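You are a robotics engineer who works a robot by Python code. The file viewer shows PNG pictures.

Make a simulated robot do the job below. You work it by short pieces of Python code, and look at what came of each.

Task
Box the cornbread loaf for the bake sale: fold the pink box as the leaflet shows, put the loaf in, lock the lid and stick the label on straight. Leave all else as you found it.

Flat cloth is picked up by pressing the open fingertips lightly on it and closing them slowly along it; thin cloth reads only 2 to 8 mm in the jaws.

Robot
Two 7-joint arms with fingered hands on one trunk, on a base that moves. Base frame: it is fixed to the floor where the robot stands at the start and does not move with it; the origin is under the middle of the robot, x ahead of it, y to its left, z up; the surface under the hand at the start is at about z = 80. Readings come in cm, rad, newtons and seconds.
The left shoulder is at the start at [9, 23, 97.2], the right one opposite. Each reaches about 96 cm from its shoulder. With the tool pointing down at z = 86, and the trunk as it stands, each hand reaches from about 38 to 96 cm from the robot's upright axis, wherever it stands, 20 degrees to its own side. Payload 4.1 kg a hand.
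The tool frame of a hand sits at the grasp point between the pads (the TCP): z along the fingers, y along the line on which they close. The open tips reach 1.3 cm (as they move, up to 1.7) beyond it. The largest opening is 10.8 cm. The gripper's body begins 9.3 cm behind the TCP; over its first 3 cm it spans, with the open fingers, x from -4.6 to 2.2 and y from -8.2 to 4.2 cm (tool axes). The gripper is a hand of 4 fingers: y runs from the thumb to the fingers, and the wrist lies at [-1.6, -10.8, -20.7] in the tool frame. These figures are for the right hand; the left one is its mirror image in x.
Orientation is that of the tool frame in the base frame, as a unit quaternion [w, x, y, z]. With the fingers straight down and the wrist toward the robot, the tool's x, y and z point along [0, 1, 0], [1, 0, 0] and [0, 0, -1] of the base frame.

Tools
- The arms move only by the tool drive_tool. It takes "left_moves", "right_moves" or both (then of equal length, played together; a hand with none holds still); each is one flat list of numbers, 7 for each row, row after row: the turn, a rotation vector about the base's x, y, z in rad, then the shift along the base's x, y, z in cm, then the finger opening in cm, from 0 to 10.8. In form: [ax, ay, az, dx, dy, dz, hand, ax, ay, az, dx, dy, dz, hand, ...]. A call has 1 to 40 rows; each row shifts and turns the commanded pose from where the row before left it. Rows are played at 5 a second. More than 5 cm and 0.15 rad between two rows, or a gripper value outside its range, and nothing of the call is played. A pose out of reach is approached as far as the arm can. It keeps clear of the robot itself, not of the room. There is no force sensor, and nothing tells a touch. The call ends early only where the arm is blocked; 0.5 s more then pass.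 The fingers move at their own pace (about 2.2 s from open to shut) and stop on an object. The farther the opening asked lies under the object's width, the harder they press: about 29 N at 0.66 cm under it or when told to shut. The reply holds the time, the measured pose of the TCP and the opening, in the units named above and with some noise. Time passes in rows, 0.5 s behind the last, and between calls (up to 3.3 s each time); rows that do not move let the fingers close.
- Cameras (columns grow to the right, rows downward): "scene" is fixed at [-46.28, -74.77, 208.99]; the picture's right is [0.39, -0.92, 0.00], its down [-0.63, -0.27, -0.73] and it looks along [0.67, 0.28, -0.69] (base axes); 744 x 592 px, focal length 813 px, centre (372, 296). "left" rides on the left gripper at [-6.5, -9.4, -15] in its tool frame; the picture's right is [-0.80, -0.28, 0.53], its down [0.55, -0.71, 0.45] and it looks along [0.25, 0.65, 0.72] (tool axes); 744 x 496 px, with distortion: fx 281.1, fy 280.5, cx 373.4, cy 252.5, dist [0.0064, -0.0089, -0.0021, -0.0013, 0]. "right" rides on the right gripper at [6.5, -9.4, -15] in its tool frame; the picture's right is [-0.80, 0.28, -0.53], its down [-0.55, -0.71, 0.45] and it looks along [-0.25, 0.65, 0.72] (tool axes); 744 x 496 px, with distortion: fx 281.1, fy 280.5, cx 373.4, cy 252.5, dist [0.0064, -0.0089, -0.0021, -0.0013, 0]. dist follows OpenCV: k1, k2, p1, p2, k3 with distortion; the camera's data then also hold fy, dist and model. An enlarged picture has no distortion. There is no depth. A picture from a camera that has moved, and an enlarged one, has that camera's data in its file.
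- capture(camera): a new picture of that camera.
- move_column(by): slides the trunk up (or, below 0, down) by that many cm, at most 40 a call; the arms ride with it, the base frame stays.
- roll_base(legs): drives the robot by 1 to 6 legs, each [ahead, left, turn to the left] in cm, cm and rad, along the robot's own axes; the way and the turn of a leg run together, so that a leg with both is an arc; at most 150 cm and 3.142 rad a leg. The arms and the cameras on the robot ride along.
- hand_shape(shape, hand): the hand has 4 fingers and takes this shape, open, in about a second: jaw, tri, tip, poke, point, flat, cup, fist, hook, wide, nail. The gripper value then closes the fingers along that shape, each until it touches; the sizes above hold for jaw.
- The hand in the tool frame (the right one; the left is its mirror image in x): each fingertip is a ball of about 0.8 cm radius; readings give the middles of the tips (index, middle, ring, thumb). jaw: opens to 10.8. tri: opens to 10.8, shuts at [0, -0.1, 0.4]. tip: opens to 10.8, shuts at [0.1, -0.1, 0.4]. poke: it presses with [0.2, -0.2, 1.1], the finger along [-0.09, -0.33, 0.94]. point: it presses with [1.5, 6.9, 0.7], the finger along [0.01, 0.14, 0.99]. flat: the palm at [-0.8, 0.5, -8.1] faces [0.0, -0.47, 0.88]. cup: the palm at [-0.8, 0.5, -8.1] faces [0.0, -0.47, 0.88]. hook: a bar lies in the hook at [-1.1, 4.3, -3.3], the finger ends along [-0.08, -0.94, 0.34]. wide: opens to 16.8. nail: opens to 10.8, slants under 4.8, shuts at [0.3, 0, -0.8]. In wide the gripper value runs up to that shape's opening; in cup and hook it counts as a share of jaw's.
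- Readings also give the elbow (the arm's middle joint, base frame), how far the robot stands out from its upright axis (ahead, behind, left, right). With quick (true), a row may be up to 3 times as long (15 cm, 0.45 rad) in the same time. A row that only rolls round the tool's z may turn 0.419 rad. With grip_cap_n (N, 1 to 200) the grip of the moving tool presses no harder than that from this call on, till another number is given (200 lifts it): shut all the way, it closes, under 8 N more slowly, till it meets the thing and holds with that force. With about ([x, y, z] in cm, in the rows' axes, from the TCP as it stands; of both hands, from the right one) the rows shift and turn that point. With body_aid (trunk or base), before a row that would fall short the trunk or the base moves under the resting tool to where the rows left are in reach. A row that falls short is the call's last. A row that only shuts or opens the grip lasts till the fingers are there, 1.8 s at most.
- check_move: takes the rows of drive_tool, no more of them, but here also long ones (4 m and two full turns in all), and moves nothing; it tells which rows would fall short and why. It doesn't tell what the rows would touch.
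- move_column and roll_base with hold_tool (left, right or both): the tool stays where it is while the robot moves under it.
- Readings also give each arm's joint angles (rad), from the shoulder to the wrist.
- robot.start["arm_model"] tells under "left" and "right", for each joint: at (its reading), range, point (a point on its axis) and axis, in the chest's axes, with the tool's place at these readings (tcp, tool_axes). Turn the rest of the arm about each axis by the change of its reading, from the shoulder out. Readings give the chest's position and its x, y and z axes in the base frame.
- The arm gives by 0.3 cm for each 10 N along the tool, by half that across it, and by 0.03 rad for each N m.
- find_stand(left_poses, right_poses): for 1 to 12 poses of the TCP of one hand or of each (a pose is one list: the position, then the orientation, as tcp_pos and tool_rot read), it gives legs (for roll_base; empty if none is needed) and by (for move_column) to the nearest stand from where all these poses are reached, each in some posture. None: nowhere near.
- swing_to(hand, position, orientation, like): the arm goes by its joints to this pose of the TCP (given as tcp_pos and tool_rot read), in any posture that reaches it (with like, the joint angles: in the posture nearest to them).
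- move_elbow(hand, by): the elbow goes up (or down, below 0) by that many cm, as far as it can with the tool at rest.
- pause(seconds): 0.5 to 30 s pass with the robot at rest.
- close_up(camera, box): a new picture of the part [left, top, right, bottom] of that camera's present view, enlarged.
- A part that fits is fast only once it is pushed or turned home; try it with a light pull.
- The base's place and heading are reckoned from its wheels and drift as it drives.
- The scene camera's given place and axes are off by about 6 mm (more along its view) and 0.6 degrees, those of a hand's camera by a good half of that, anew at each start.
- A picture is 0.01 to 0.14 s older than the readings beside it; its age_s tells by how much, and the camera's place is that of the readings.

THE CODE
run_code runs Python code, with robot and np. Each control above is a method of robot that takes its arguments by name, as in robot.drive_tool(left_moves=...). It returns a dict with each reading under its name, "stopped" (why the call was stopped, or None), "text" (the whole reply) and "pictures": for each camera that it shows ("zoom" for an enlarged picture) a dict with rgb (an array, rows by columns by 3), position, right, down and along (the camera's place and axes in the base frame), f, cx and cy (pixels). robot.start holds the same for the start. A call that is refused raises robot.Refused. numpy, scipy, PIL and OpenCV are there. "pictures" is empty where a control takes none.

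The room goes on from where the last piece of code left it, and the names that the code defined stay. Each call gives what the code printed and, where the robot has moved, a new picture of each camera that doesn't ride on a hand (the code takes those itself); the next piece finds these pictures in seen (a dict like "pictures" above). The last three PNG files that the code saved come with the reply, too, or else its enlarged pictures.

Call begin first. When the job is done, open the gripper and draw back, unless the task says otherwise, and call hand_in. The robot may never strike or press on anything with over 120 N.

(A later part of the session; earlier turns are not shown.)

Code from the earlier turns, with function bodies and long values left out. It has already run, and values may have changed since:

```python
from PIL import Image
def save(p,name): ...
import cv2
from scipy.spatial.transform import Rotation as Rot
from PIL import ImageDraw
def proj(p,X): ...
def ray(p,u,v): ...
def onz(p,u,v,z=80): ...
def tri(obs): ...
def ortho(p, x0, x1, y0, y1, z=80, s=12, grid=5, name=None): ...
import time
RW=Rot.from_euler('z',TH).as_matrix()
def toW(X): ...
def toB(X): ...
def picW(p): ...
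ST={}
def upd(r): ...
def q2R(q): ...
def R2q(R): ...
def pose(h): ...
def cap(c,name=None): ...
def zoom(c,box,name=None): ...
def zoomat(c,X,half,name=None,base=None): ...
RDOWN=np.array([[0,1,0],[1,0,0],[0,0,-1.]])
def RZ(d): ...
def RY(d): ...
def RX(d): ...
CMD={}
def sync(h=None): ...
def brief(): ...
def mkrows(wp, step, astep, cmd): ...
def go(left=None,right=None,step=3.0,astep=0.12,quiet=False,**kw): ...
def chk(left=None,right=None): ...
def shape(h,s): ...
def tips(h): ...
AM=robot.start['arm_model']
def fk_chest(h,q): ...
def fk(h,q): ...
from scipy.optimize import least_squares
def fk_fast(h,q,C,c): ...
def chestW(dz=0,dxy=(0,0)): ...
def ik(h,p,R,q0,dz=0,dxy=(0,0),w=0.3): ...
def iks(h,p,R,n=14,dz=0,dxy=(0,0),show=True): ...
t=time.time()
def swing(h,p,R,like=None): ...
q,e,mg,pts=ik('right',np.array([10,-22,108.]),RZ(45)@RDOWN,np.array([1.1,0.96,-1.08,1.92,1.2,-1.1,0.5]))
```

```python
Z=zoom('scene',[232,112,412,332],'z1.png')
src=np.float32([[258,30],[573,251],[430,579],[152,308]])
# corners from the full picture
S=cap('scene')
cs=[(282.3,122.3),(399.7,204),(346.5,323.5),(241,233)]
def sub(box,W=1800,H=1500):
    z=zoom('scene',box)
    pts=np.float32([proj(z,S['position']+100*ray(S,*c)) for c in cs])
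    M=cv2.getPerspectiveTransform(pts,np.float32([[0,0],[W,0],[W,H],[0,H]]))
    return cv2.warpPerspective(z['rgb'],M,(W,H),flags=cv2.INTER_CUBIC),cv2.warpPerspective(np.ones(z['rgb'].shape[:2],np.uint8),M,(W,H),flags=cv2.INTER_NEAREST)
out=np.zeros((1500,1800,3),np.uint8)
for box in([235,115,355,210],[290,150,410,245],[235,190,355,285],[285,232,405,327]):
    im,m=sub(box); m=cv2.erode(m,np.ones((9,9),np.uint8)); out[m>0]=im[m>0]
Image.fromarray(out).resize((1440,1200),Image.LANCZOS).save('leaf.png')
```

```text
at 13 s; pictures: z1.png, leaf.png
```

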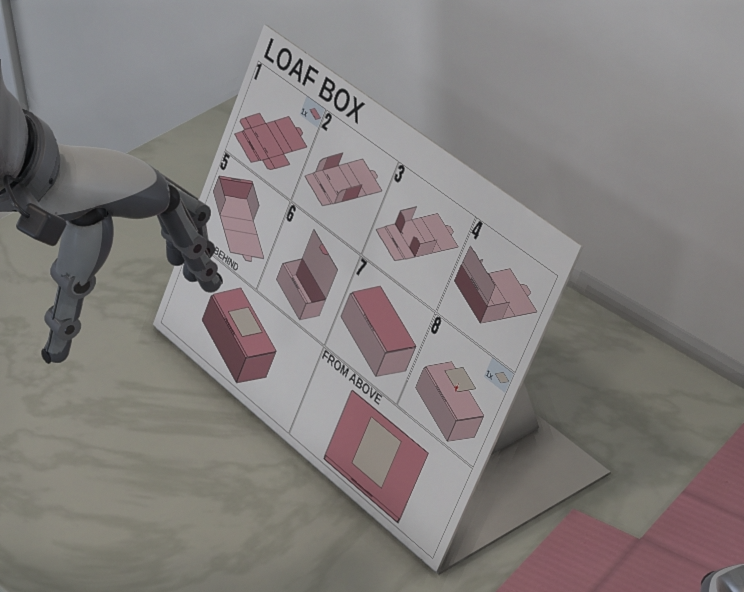

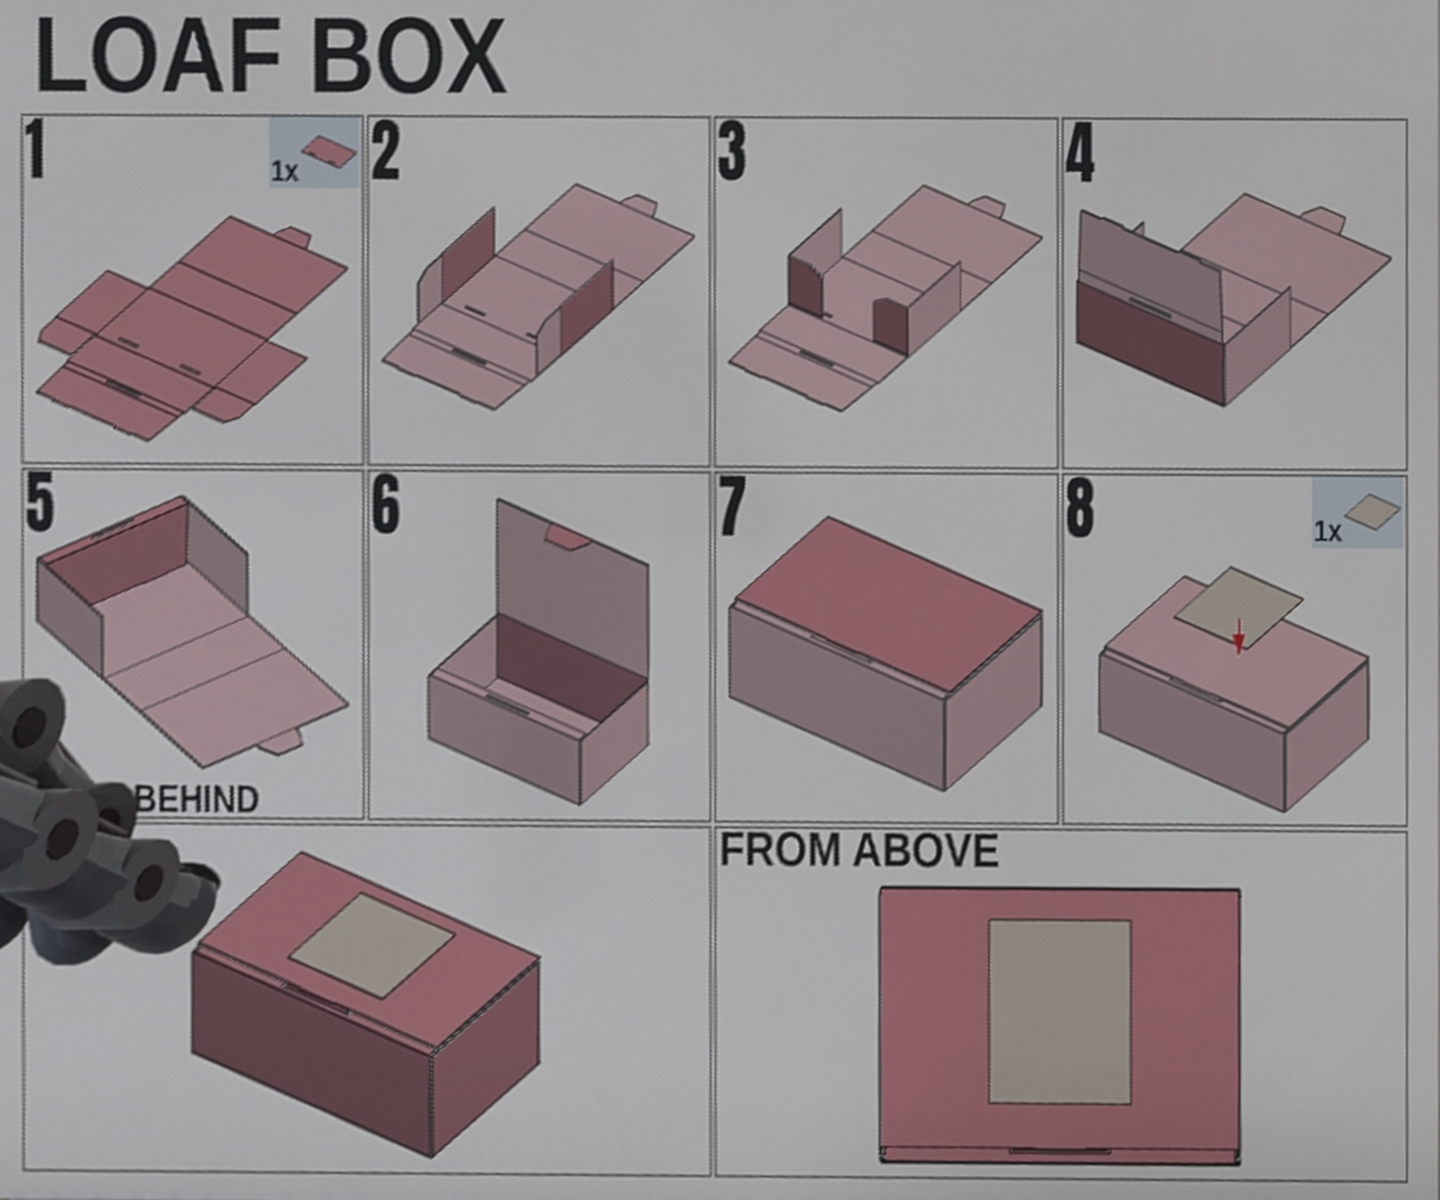

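```python
go(left=([8,10,108],RDOWN),right=([8,-20,103],RZ(75)@RY(-25)@RDOWN))
Rr=cap('right','r.png')
def tile(ims,name,cols=2,scale=1):
    ims=[im if isinstance(im,Image.Image) else Image.fromarray(im['rgb'] if isinstance(im,dict) else im) for im in ims]
    w=max(i.size[0] for i in ims);h=max(i.size[1] for i in ims);rows=(len(ims)+cols-1)//cols
    T=Image.new('RGB',(w*cols,h*rows))
    for k,i in enumerate(ims): T.paste(i,((k%cols)*w,(k//cols)*h))
    if scale!=1: T=T.resize((int(T.size[0]*scale),int(T.size[1]*scale)),Image.LANCZOS)
    T.save(name)
def bright(p,g=0.7):
    q=dict(p); q['rgb']=(255*(p['rgb']/255.)**g).astype(np.uint8); return q
ims=[]
c=pose('left')[0]+[0,0,5]
ims.append(bright(zoomat('right',c,190)))
shape('left','nail'); go(left=(None,None,4.8),quiet=True); upd(robot.pause(seconds=1)); print(ST['left_opening'],ST['left_fingertips'])
ims.append(bright(zoomat('right',c,190)))
go(left=(None,None,2.0),quiet=True); upd(robot.pause(seconds=1)); print(ST['left_opening'],ST['left_fingertips'])
ims.append(bright(zoomat('right',c-[0,0,4],70)))
go(left=(None,None,0),quiet=True); upd(robot.pause(seconds=1)); print(ST['left_opening'],ST['left_fingertips'])
ims.append(bright(zoomat('right',c-[0,0,4],70)))
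tile(ims,'t.png')
```

```text
left tcp [  7.81   9.94 108.05] err [-0.19 -0.06  0.05] rot err [-0.1 -0.1 -0.1] open 10.78 jaw q [ 1.74  1.06 -1.05  2.   -1.73  1.65 -1.83] elb [ -7.  44. 124.]
right tcp [  8.02 -19.97 103.1 ] err [0.02 0.03 0.1 ] rot err [ 0.4 -0.1 -0.2] open 10.8 jaw q [ 1.01  1.55 -0.67  2.19  2.34 -0.74 -0.58] elb [-22. -59. 115.]
left nail 10.11 [[-0.03, 6.12, 0.34], [1.05, -0.43, -4.94], [2.67, -0.85, -5.52], [0.69, -6.13, 0.23]]
4.84 [[-0.08, 3.23, -0.72], [0.99, -0.4, -4.99], [2.71, -0.74, -5.99], [0.23, -3.33, -0.88]]
1.98 [[-0.2, 1.81, -0.71], [0.9, -0.41, -5.08], [2.65, -0.82, -5.92], [-0.04, -1.88, -0.93]]
0.0 [[-0.41, 0.36, -0.82], [0.89, -0.31, -6.28], [2.66, -0.59, -6.97], [-0.33, -0.59, -0.96]]
at 24 s; pictures: scene, r.png, t.png
```

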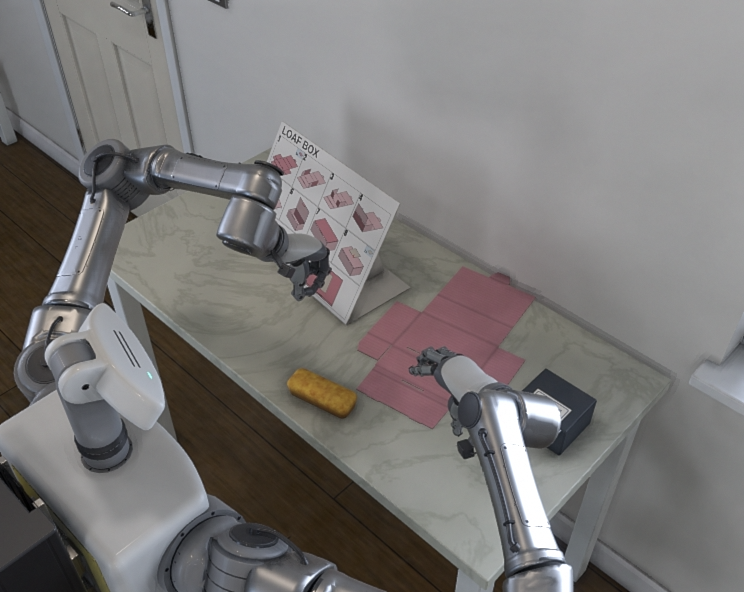

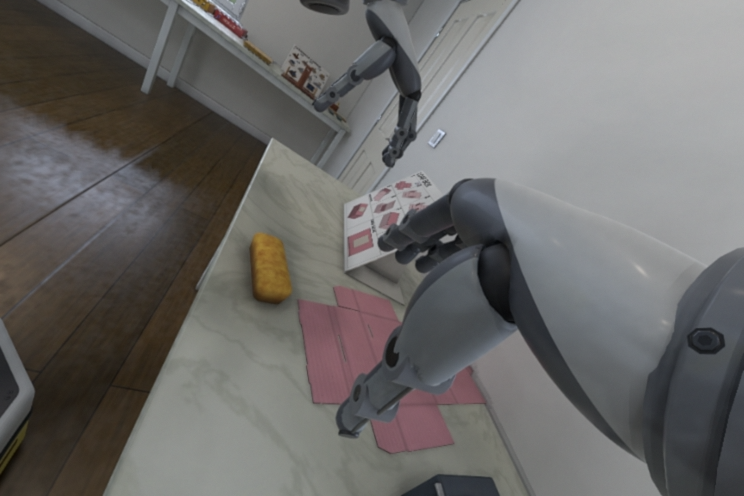

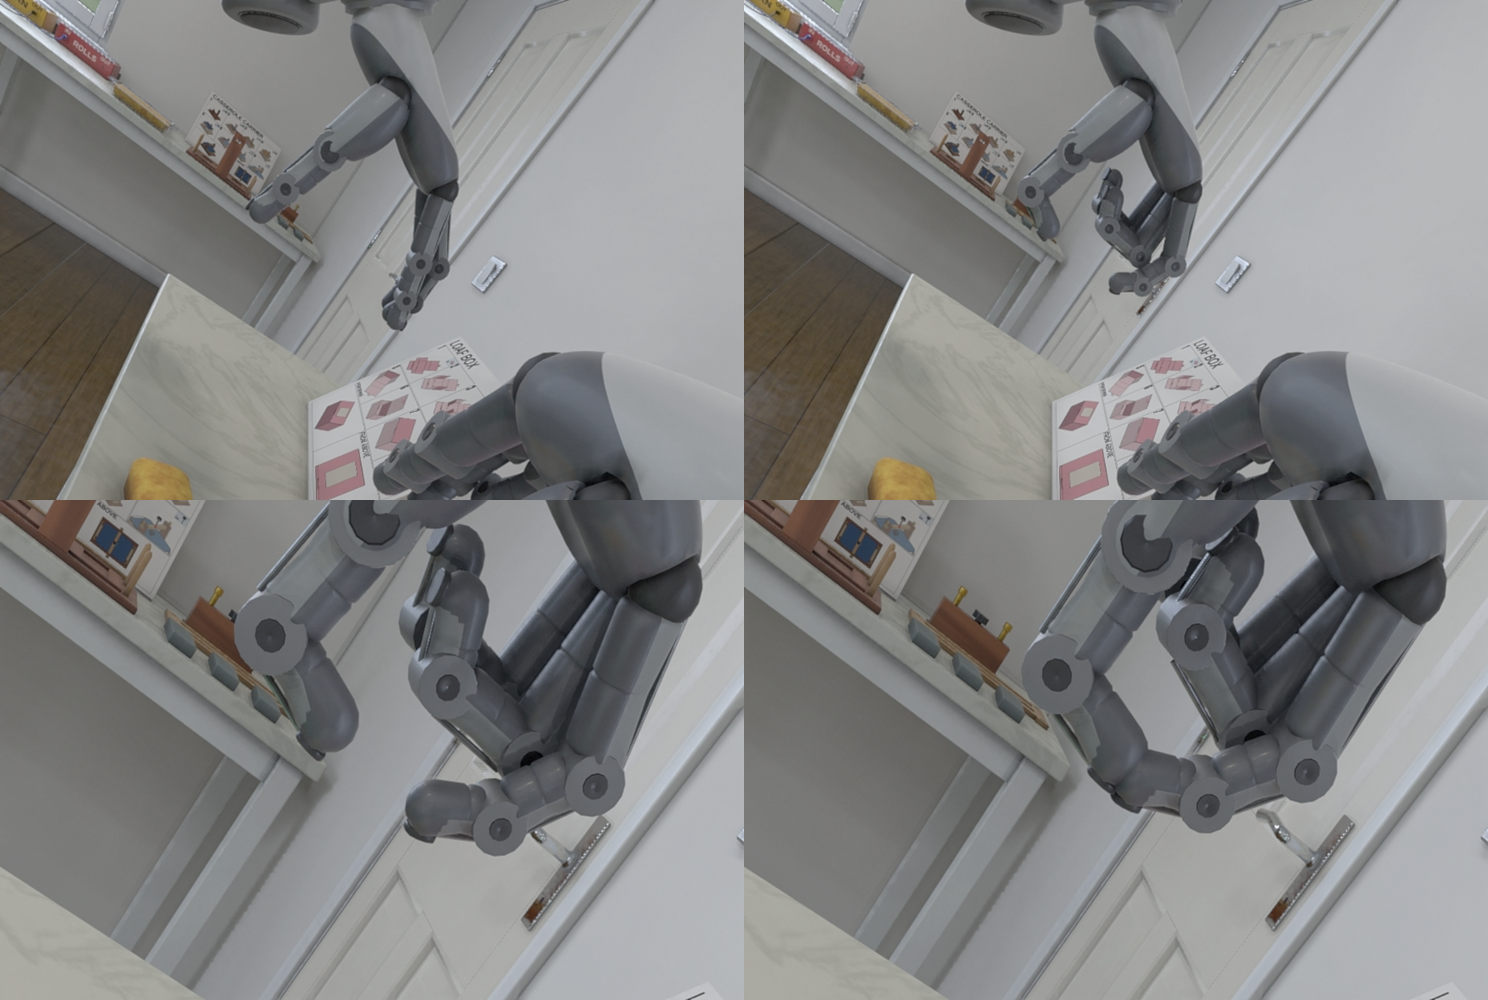

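```python
def plane(p,O,e1,e2,a0,a1,b0,b1,s=30,grid=1,name=None,g=0.75,lab=1):
    # e1 to the right, e2 down
    W=int((a1-a0)*s);H=int((b1-b0)*s); vv,uu=np.mgrid[0:H,0:W]
    X=np.asarray(O)+(a0+uu/s)[...,None]*np.asarray(e1)+(b0+vv/s)[...,None]*np.asarray(e2)
    uv=proj(p,X).astype(np.float32)
    im=cv2.remap(p['rgb'],uv[...,0],uv[...,1],cv2.INTER_CUBIC); im=(255*(im/255.)**g).astype(np.uint8)
    im=Image.fromarray(im);d=ImageDraw.Draw(im,'RGBA')
    if grid:
        for a in np.arange(np.ceil(a0/grid)*grid,a1,grid):
            d.line([((a-a0)*s,0),((a-a0)*s,H)],fill=(0,255,255,110 if abs(a)<1e-6 else 45)); d.text(((a-a0)*s+2,2),'%g'%a,fill=(255,255,0))
        for b in np.arange(np.ceil(b0/grid)*grid,b1,grid):
            d.line([(0,(b-b0)*s),(W,(b-b0)*s)],fill=(0,255,255,110 if abs(b)<1e-6 else 45)); d.text((2,(b-b0)*s),'%g'%b,fill=(255,255,0))
    if name: im.save(name)
    return im
def grip(h,o,wait=0.6,**kw):
    go(**{h:(None,None,o)},quiet=True,**kw)
    if wait: upd(robot.pause(seconds=wait))
    print(h,'open',ST[h+'_opening'],ST[h+'_fingertips'])
go(left=([10,6,108],RDOWN),right=([10,-20,96],RZ(80)@RY(-25)@RDOWN))
ims=[]
def prof(half=105,rng=(-9,13,-14,3),s=28,cz=-4):
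    p,R=pose('left'); z=zoomat('right',p+R@[0,1,cz],half); return plane(z,p,R[:,1],R[:,2],*rng,s=s,grid=2 if s<40 else 1)
print(cap('right')['position'])
for o in(0,2.5,4.8):
    grip('left',o); ims.append(prof(50,(-6,6,-5,2),60,-1))
grip('left',10.8); ims.append(prof(70,(-8,8,-7,2),45,-1))
tile(ims,'t.png')
ims=[]
for s_ in('poke','point','tip','jaw','hook','flat'):
    shape('left',s_); ims.append(prof(140))
tile(ims,'t2.png',3)
```

```text
left tcp [  9.91   5.9  107.99] err [-0.09 -0.1  -0.01] rot err [ 0.  -0.2  0. ] open 0.0 nail q [ 1.78  0.94 -1.08  1.89 -1.77  1.66 -1.82] elb [ -4.  41. 124.]
right tcp [ 10.09 -19.99  95.81] err [ 0.09  0.01 -0.19] rot err [ 0.1  0.1 -0.2] open 10.8 jaw q [ 0.95  1.43 -0.74  2.09  2.34 -0.78 -0.77] elb [-20. -59. 110.]
[  0.95573573 -33.37049242 105.59      ]
left open 0.0 [[-0.41, 0.36, -0.82], [0.89, -0.31, -6.28], [2.69, -0.36, -7.08], [-0.33, -0.59, -0.96]]
left open 2.54 [[-0.22, 2.02, -0.9], [0.86, -0.38, -5.09], [2.74, -0.77, -6.0], [0.04, -2.09, -0.9]]
left open 4.74 [[-0.03, 3.07, -0.78], [0.86, -0.38, -5.09], [2.74, -0.77, -6.0], [0.18, -3.2, -0.89]]
left open 10.31 [[0.08, 6.14, 0.41], [0.86, -0.38, -5.09], [2.74, -0.77, -6.0], [0.69, -6.09, 0.21]]
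left poke 0.01 [[-0.22, 0.4, 0.47], [1.0, -0.43, -4.84], [2.6, -0.62, -5.73], [-0.77, -0.09, -4.42]]
left point 0.01 [[-1.54, 7.04, -0.03], [0.98, -0.86, -5.66], [2.7, -1.17, -6.45], [-1.15, 4.57, -2.14]]
left tip 10.37 [[-0.04, 5.74, 0.42], [0.95, -0.42, -4.99], [2.73, -0.78, -6.09], [0.77, -5.94, 0.28]]
left jaw 10.12 [[-0.87, 6.12, 0.38], [1.06, 5.48, 0.4], [2.95, 5.51, 0.15], [0.69, -6.16, 0.17]]
left hook 3.98 [[-0.89, 5.16, -1.29], [1.16, 4.26, -0.72], [3.12, 3.5, -1.69], [-1.17, 4.41, -2.11]]
left flat 10.38 [[-1.16, 10.14, -2.42], [1.2, 10.92, -1.57], [3.55, 10.35, -2.35], [-1.4, 5.41, -2.89]]
at 44 s; pictures: scene, t.png, t2.png
```

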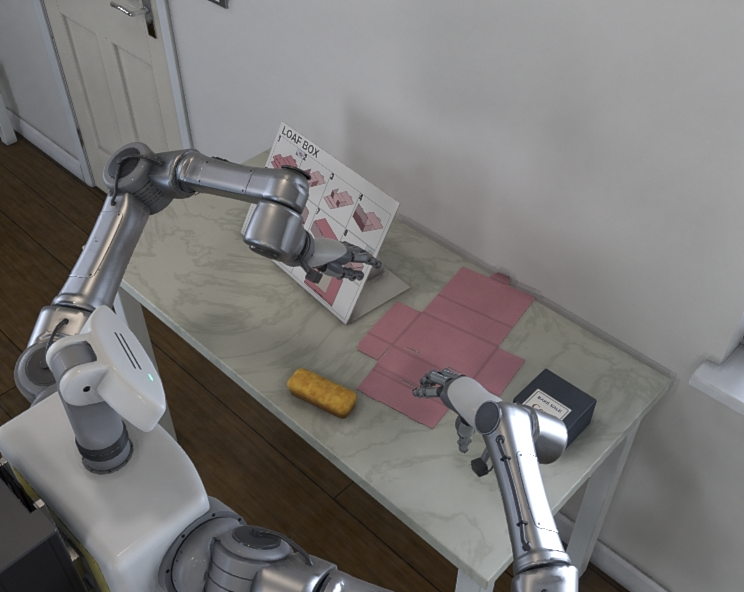

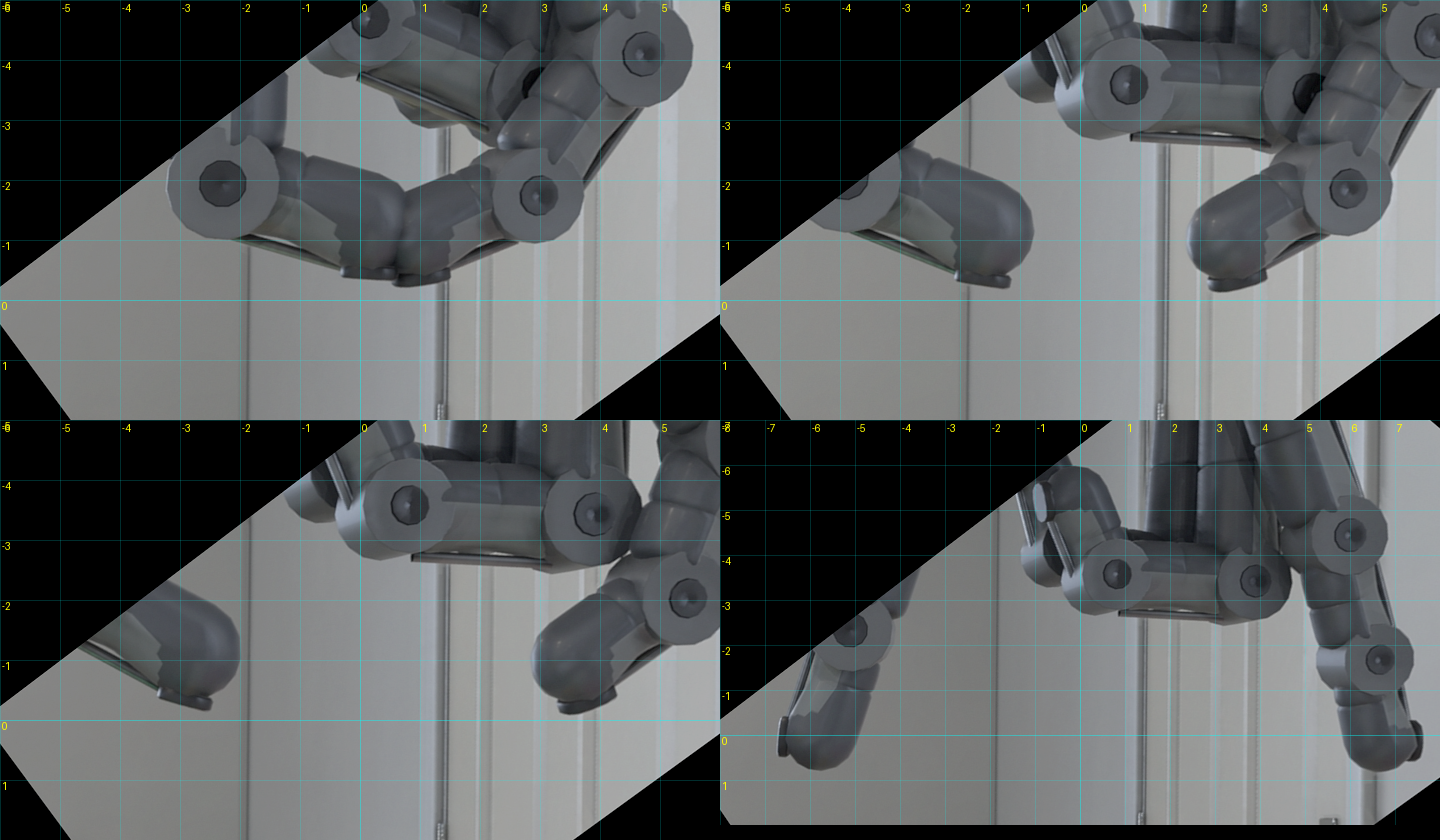

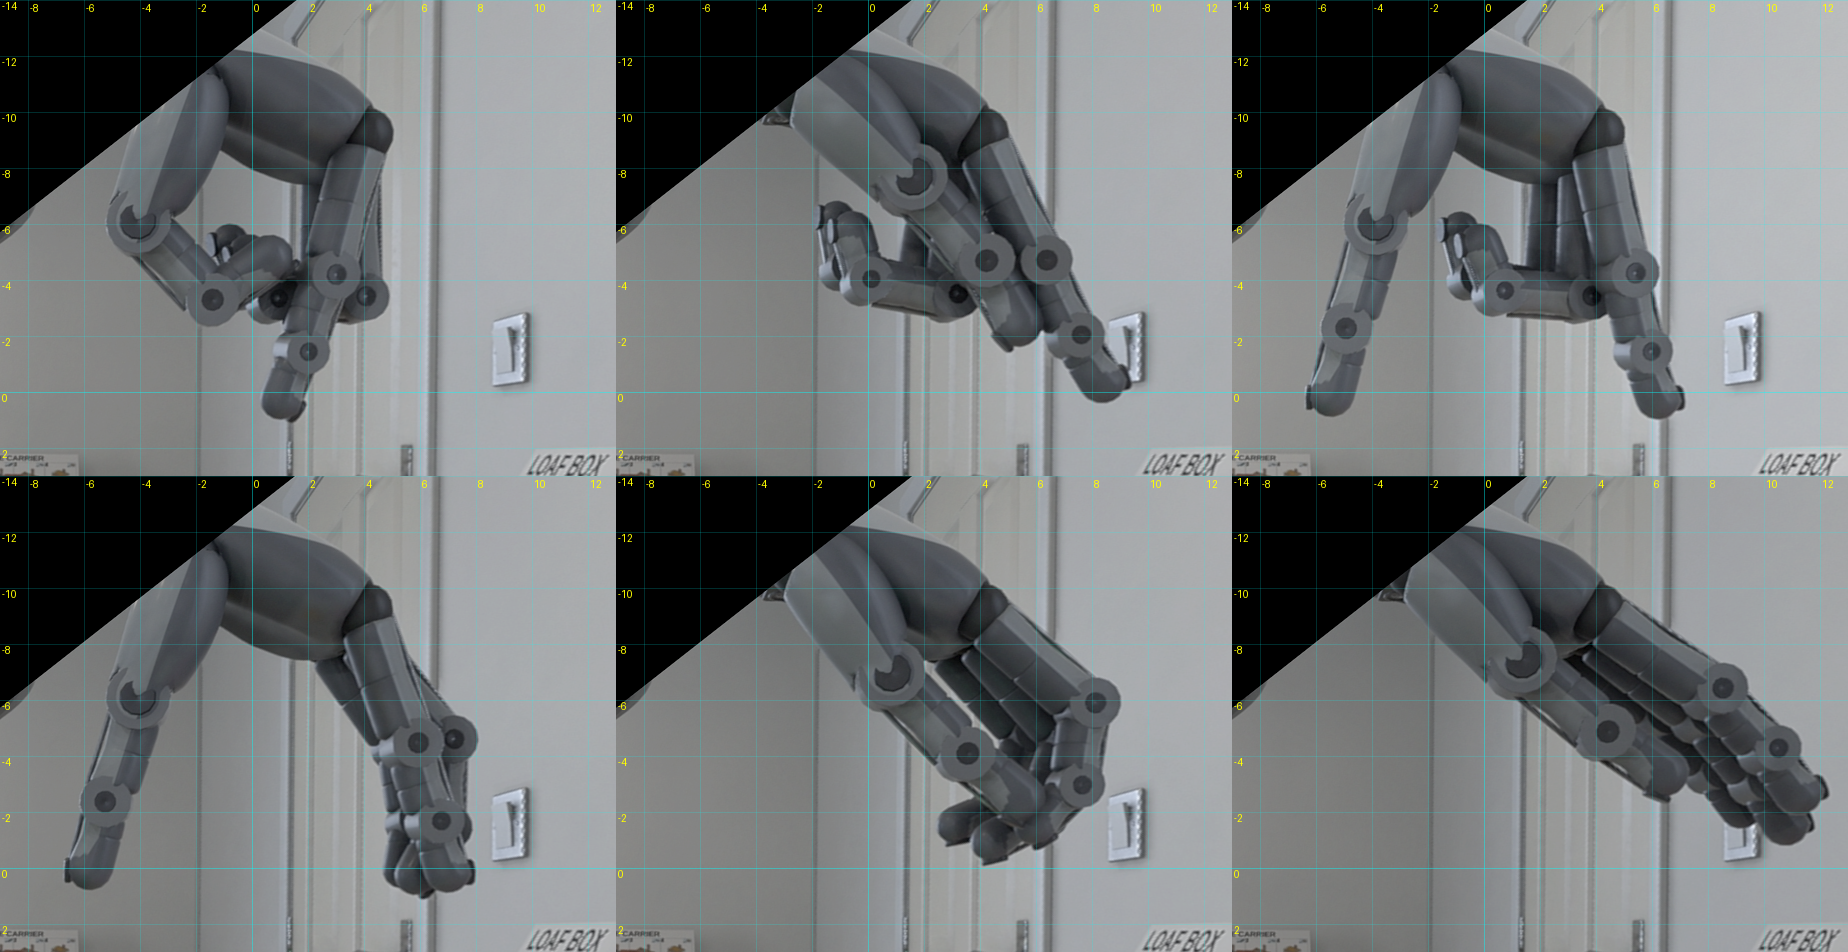

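```python
shape('left','jaw')
go(left=([6,22,110],RDOWN),right=([4,-34,104],RZ(45)@RDOWN))
S=cap('scene')
Za=zoomat('scene',[25,5,80],62,base=S); Zb=zoomat('scene',[28,-7,80],62,base=S); Zc=zoomat('scene',[52,4,80],62,base=S);Zd=zoomat('scene',[35,8,80],62,base=S)
Zall=zoom('scene',[345,255,545,435])
yaw=9.6
def bplane(p,O,yaw,a0,a1,b0,b1,s=40,grid=1,name=None,g=0.7):
    # picture right = -v(box), down = -u(box)
    return plane(p,O,RZ(yaw)@[0,-1,0],RZ(yaw)@[-1,0,0],a0,a1,b0,b1,s=s,grid=grid,name=name,g=g)
O=np.array([30.85,-0.45,80.15])
bplane(Za,O,yaw,-18,2,-4,17,s=50,name='a.png'); bplane(Zb,O,yaw,-2,18,-4,17,s=50,name='b.png'); bplane(Zall,O,yaw,-18,18,-36,-8,s=36,name='c.png')
```

```text
left jaw 10.52 [[-0.81, 6.17, 0.45], [0.99, 6.27, 0.35], [2.8, 6.41, -0.01], [0.72, -5.92, 0.26]]
left tcp [  5.89  22.02 110.06] err [-0.11  0.02  0.06] rot err [ 0.  -0.2  0. ] open 10.53 jaw q [ 1.62  1.42 -0.94  2.07 -1.62  1.56 -2.09] elb [-16.  54. 123.]
right tcp [  3.95 -33.81 103.9 ] err [-0.05  0.19 -0.1 ] rot err [ 0.1 -0.   0.1] open 10.8 jaw q [ 1.11  1.86 -0.76  2.31  2.01 -0.97  0.03] elb [-32. -60. 122.]
at 48 s; pictures: scene, a.png, b.png, c.png
```

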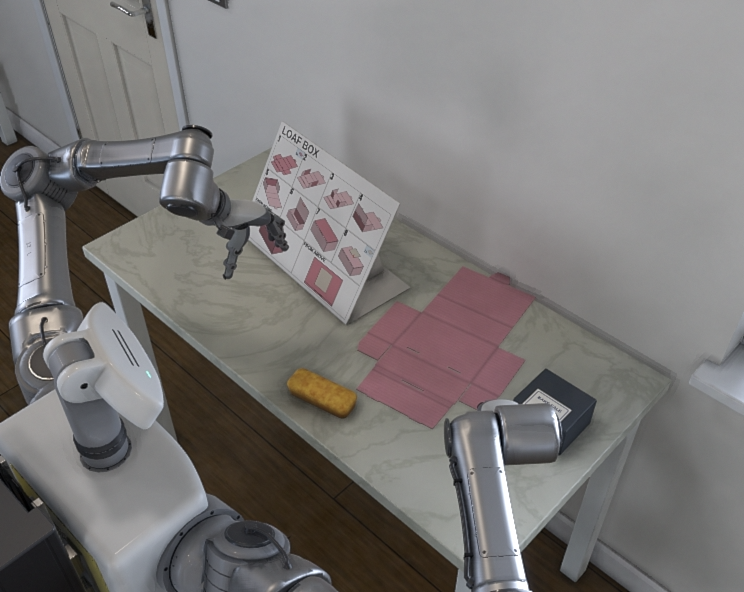

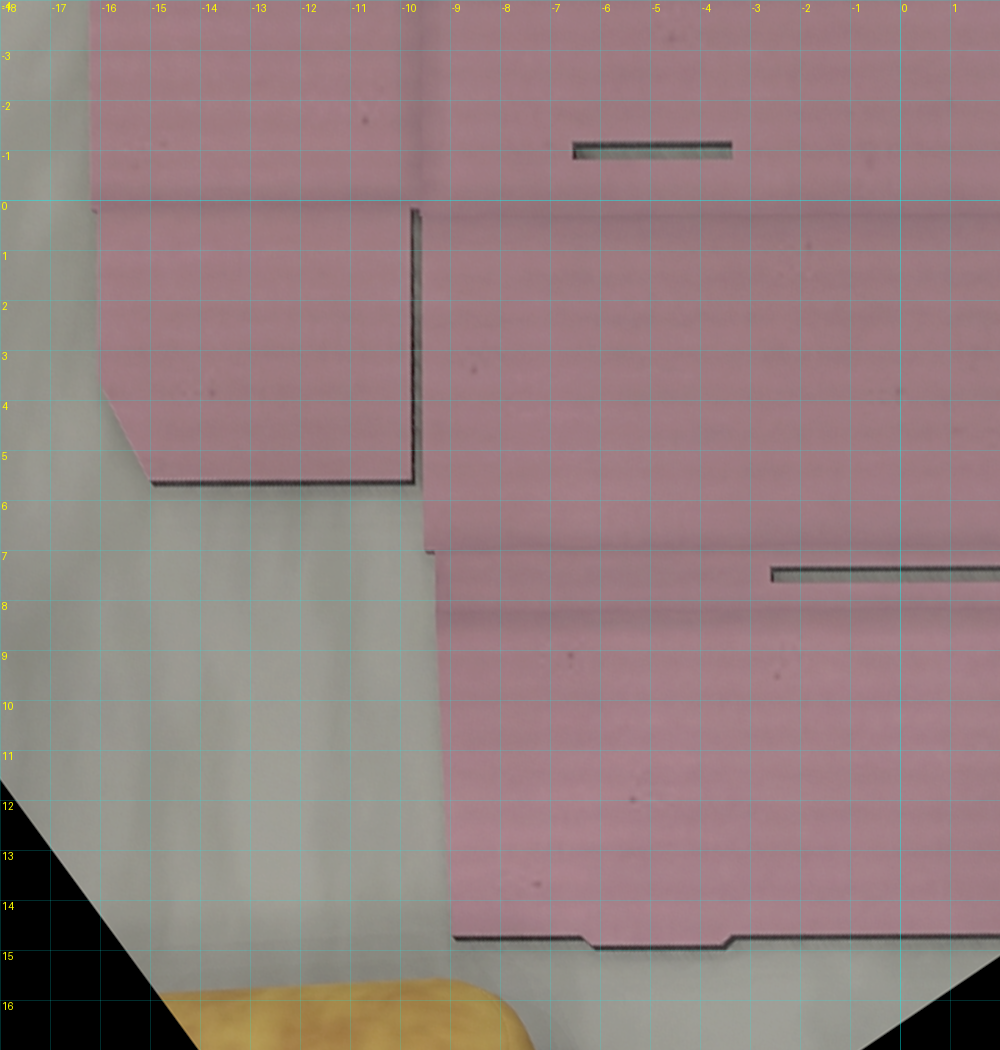

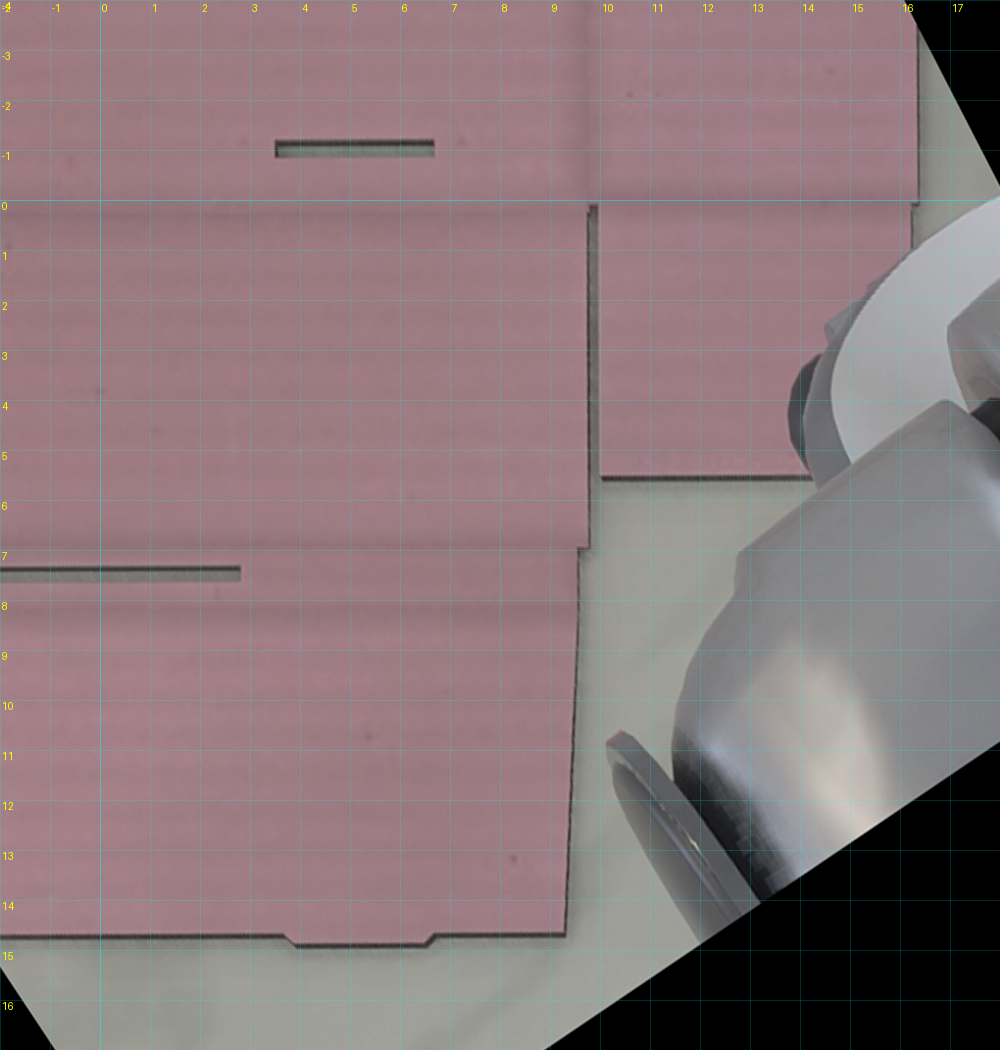

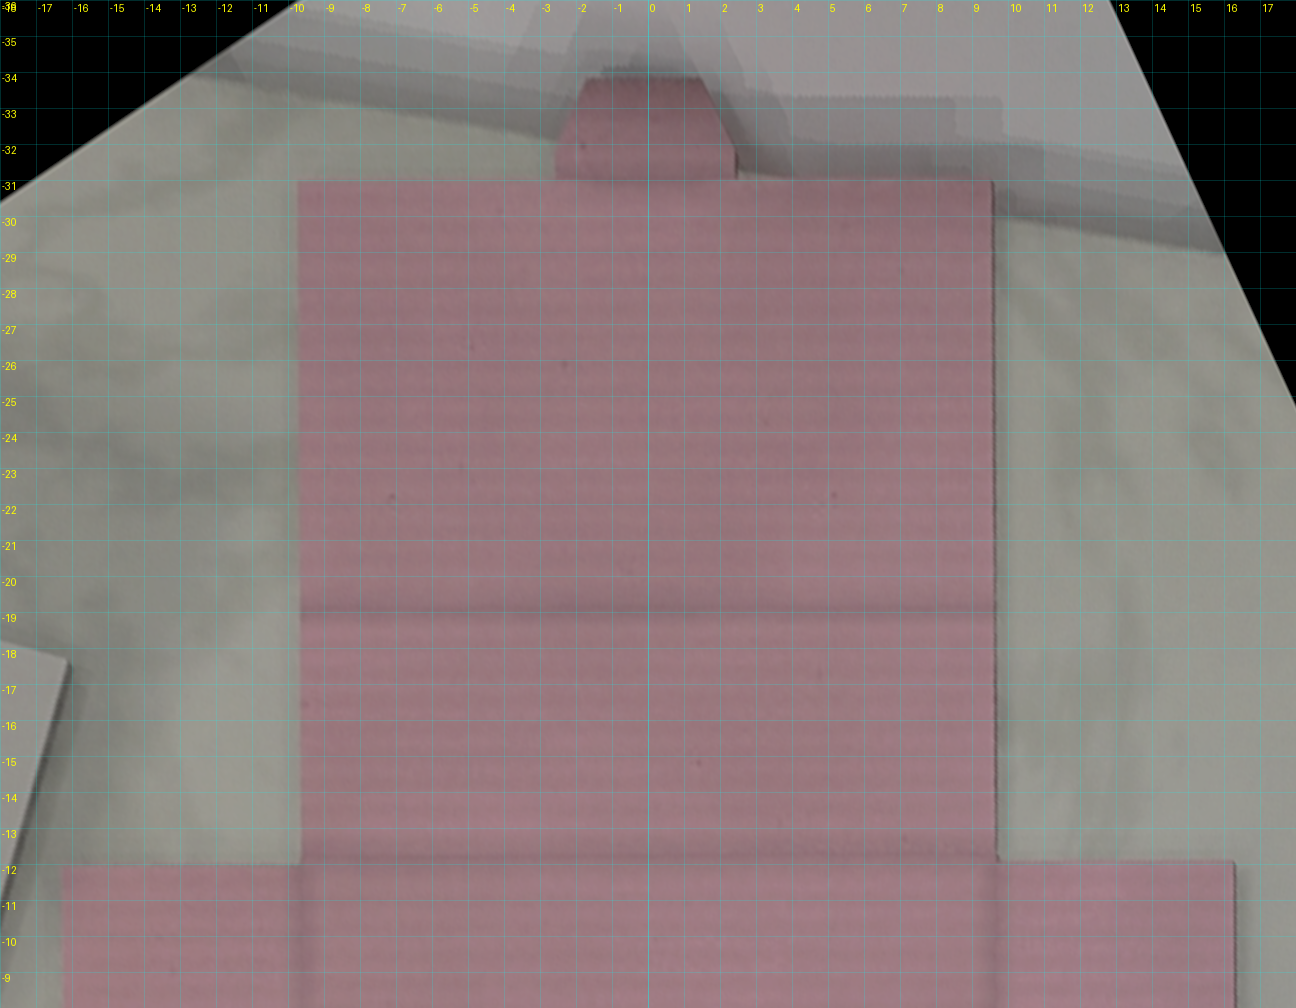

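```python
G=dict(hw=9.62,D=12.4,hs=6.62,hf=6.7,rim=1.2,hi=6.55,hb=6.85,ll=12.0,tl=2.9,el=5.5)
def T_(R=np.eye(3),t=(0,0,0)):
    T=np.eye(4);T[:3,:3]=R;T[:3,3]=t;return T
BOX0=dict(x=30.6,y=-0.55,z=80.15,yaw=9.85,pitch=0,roll=0,L=0,R=0,eL=0,eR=0,F=0,rim=0,inn=0,B=0,lid=0,tab=0)
def frames(b):
    g=G; T={}
    T['floor']=T_(RZ(b['yaw'])@RY(b['pitch'])@RX(b['roll']),(b['x'],b['y'],b['z']))
    T['L']=T['floor']@T_(RX(b['L']),(0,g['hw'],0)); T['R']=T['floor']@T_(RX(-b['R']),(0,-g['hw'],0))
    T['eL']=T['L']@T_(RY(b['eL']),(0.15,0,0)); T['eR']=T['R']@T_(RY(b['eR']),(0.15,0,0))
    T['F']=T['floor']@T_(RY(b['F'])); T['rim']=T['F']@T_(RY(b['rim']),(-g['hf'],0,0)); T['inn']=T['rim']@T_(RY(b['inn']),(-g['rim'],0,0))
    T['B']=T['floor']@T_(RY(-b['B']),(g['D'],0,0)); T['lid']=T['B']@T_(RY(-b['lid']),(g['hb'],0,0)); T['tab']=T['lid']@T_(RY(-b['tab']),(g['ll'],0,0))
    return T
def polys():
    g=G;w=g['hw'];hi=g['hi']
    ear=[(0,0.25),(0,6.47),(-3.7,6.47),(-g['el'],5.4),(-g['el'],0.25)]
    side=[(0.15,0),(0.15,g['hs']),(12.28,g['hs']),(12.28,0)]
    m=lambda P:[(a,-b) for a,b in P]
    half=[(0,9.42),(-hi,9.1),(-hi,6.55),(-hi-.2,6.35),(-hi-.2,3.7),(-hi,3.5)]
    th=[(0,2.5),(0.8,2.5),(g['tl'],1.6)]
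    rect=lambda a0,a1,b0,b1:[(a0,b0),(a0,b1),(a1,b1),(a1,b0)]
    return dict(floor=[rect(0,g['D'],-w,w),rect(1.1,1.45,3.45,6.6),rect(1.1,1.45,-3.45,-6.6)],L=[side],R=[m(side)],eL=[ear],eR=[m(ear)],
      F=[rect(0,-g['hf'],-w,w)],rim=[rect(0,-g['rim'],-9.42,9.42),rect(-0.35,-0.68,-2.68,2.68)],inn=[half+m(half)[::-1]],
      B=[rect(0,g['hb'],-w,w)],lid=[rect(0,g['ll'],-w,w)],tab=[th+m(th)[::-1]])
def pt(b,part,a,bb,n=0): return (frames(b)[part]@np.array([a,bb,n,1.]))[:3]
def overlay(p,b,name=None,sc=1,hands=True,g=0.75,parts=None,extra=None):
    im=Image.fromarray((255*(p['rgb']/255.)**g).astype(np.uint8))
    if sc!=1: im=im.resize((int(im.size[0]*sc),int(im.size[1]*sc)),Image.LANCZOS)
    d=ImageDraw.Draw(im,'RGBA')
    if b is not None:
      T=frames(b)
      for k,PP in polys().items():
        if parts and k not in parts: continue
        for P in PP:
            P=np.array(P+[P[0]]); Q=np.concatenate([np.linspace(P[i],P[i+1],6) for i in range(len(P)-1)])
            X=np.c_[Q,np.zeros(len(Q))]@T[k][:3,:3].T+T[k][:3,3]; uv=(proj(p,X)+0.5)*sc-0.5
            if np.abs(uv).max()<1e4: d.line([tuple(x) for x in uv],fill=(0,255,0,150),width=1)
    pts=[]
    if hands: pts+=[(t,(0,255,255)) for h in('left','right') for t in tips(h)]
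    if extra is not None: pts+=[(t,(255,255,0)) for t in extra]
    for t,c in pts:
        u,v=(proj(p,t)+0.5)*sc-0.5
        if abs(u)<1e4 and abs(v)<1e4: d.ellipse([u-2,v-2,u+2,v+2],fill=c)
    if name: im.save(name)
    return im
VIEWS=[('scene',Za,None),('scene',Zall,None)]
def view(h):
    upd(robot.pause(seconds=0.5)); p=cap(h); VIEWS.append((h,p,None))
    c=pt(BOX0,'floor',3,0); z=zoomat(h,c,190,base=p); VIEWS.append((h,z,None)); return p
ims=[]
for P,R in [([10,-24,100],RZ(10)@RDOWN),([22,-20,98],RZ(-10)@RY(15)@RDOWN),([30,-12,102],RZ(35)@RY(25)@RDOWN),([40,-16,104],RZ(75)@RY(10)@RDOWN),([14,-12,90],RZ(0)@RY(-10)@RDOWN)]:
    ok=go(right=(P,R),quiet=True); print(ok,np.round(ST['right_joint angles'],2))
    if not ok: break
    ims.append(overlay(view('right'),BOX0))
tile(ims,'t.png',2)
```

```text
True [ 1.21  1.43 -0.91  2.45  1.2  -1.34  1.2 ]
True [ 1.4   1.02 -1.06  1.89  1.32 -1.61  1.31]
True [ 1.6   0.64 -1.05  1.18  1.54 -1.64  0.26]
True [ 1.75  0.38 -0.93  0.33  1.58 -1.6  -0.72]
True [ 1.1   0.84 -1.13  2.44  0.64 -1.86  1.86]
at 61 s; pictures: scene, t.png
```

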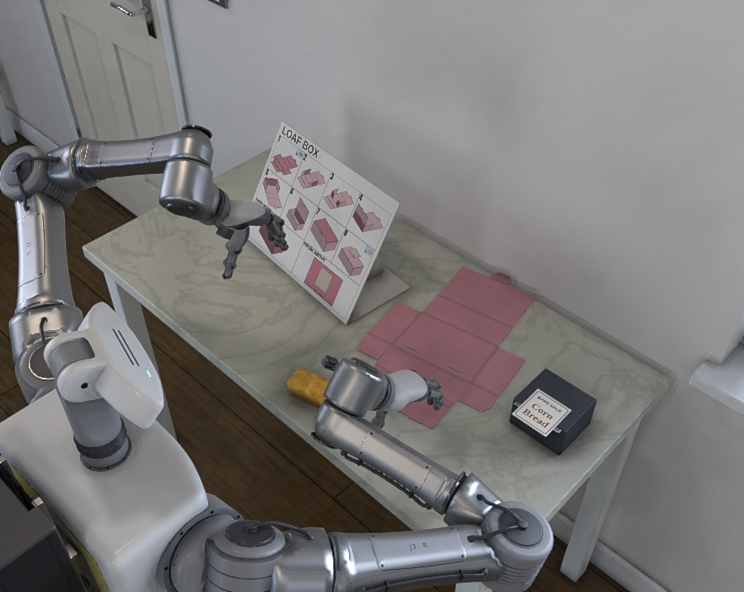

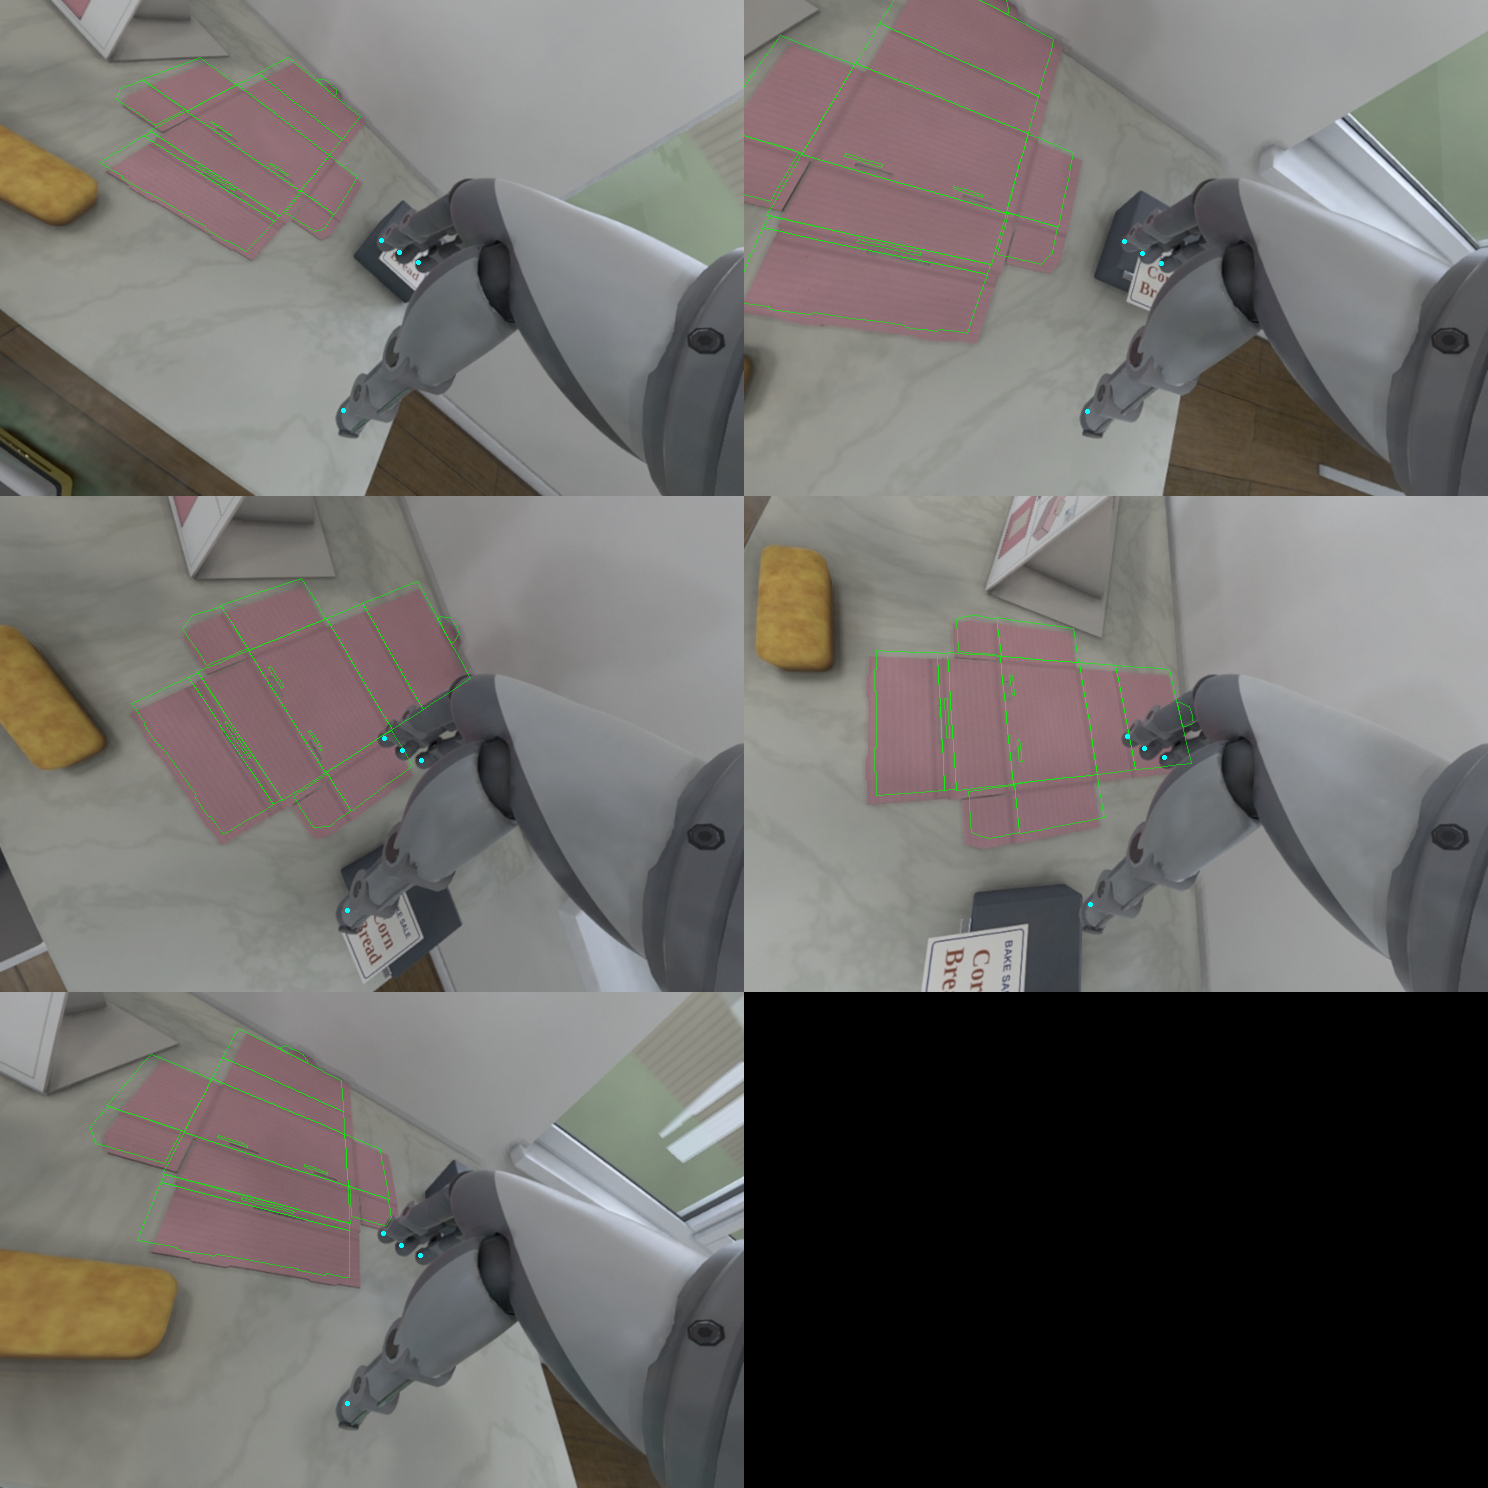

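```python
go(right=([8,-30,104],RZ(20)@RDOWN),quiet=True)
upd(robot.pause(seconds=1))
for i in range(5):
    r=robot.capture(camera='right'); p=picW(r['pictures']['right']); print(list(r.keys()) if i==0 else '',p['position'].round(2),p['along'].round(4),p['right'].round(4))
for i in range(6):
    upd(robot.pause(seconds=0.5)); P,R=pose('right'); p=cap('right'); print(P.round(2),ST['right_tool_rot'],(R.T@(p['position']-P)).round(2),(R.T@p['along']).round(4),ST['robot x, y, heading'],ST['chest position'],ST['right_fingertips'][3])
print(CMD['right'][0])
```

```text
['stopped', 'text', 'taken', 'pictures'] [ -0.82 -12.76 111.25] [ 0.625  -0.2302 -0.7459] [ 0.2497 -0.8464  0.4704]
 [ -0.82 -12.76 111.25] [ 0.625  -0.2302 -0.7459] [ 0.2497 -0.8464  0.4704]
 [ -0.82 -12.76 111.25] [ 0.625  -0.2302 -0.7459] [ 0.2497 -0.8464  0.4704]
 [ -0.82 -12.76 111.25] [ 0.625  -0.2302 -0.7459] [ 0.2497 -0.8464  0.4704]
 [ -0.82 -12.76 111.25] [ 0.625  -0.2302 -0.7459] [ 0.2497 -0.8464  0.4704]
[  7.98 -18.8   95.55] [-0.027, 0.836, 0.548, 0.024] [  6.67  -9.38 -15.1 ] [-0.2504  0.6494  0.7181] [-5.37, -14.57, -0.366] [-5.01, -14.21, 108.18] [-0.63, -6.13, 0.23]
[  7.98 -18.8   95.55] [-0.027, 0.836, 0.548, 0.024] [  6.67  -9.38 -15.1 ] [-0.2504  0.6494  0.7181] [-5.37, -14.57, -0.366] [-5.01, -14.21, 108.18] [-0.63, -6.13, 0.23]
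[  7.98 -18.8   95.55] [-0.027, 0.836, 0.548, 0.024] [  6.67  -9.38 -15.1 ] [-0.2504  0.6494  0.7181] [-5.37, -14.57, -0.366] [-5.01, -14.21, 108.18] [-0.63, -6.13, 0.23]
[  7.98 -18.8   95.55] [-0.027, 0.836, 0.548, 0.024] [  6.67  -9.38 -15.1 ] [-0.2504  0.6494  0.7181] [-5.37, -14.57, -0.366] [-5.01, -14.21, 108.18] [-0.63, -6.13, 0.23]
[  7.98 -18.8   95.55] [-0.027, 0.836, 0.548, 0.024] [  6.67  -9.38 -15.1 ] [-0.2504  0.6494  0.7181] [-5.37, -14.57, -0.366] [-5.01, -14.21, 108.18] [-0.63, -6.13, 0.23]
[  7.98 -18.8   95.55] [-0.027, 0.836, 0.548, 0.024] [  6.67  -9.38 -15.1 ] [-0.2504  0.6494  0.7181] [-5.37, -14.57, -0.366] [-5.01, -14.21, 108.18] [-0.63, -6.13, 0.23]
[  8. -30. 104.]
at 68 s; pictures: scene
```

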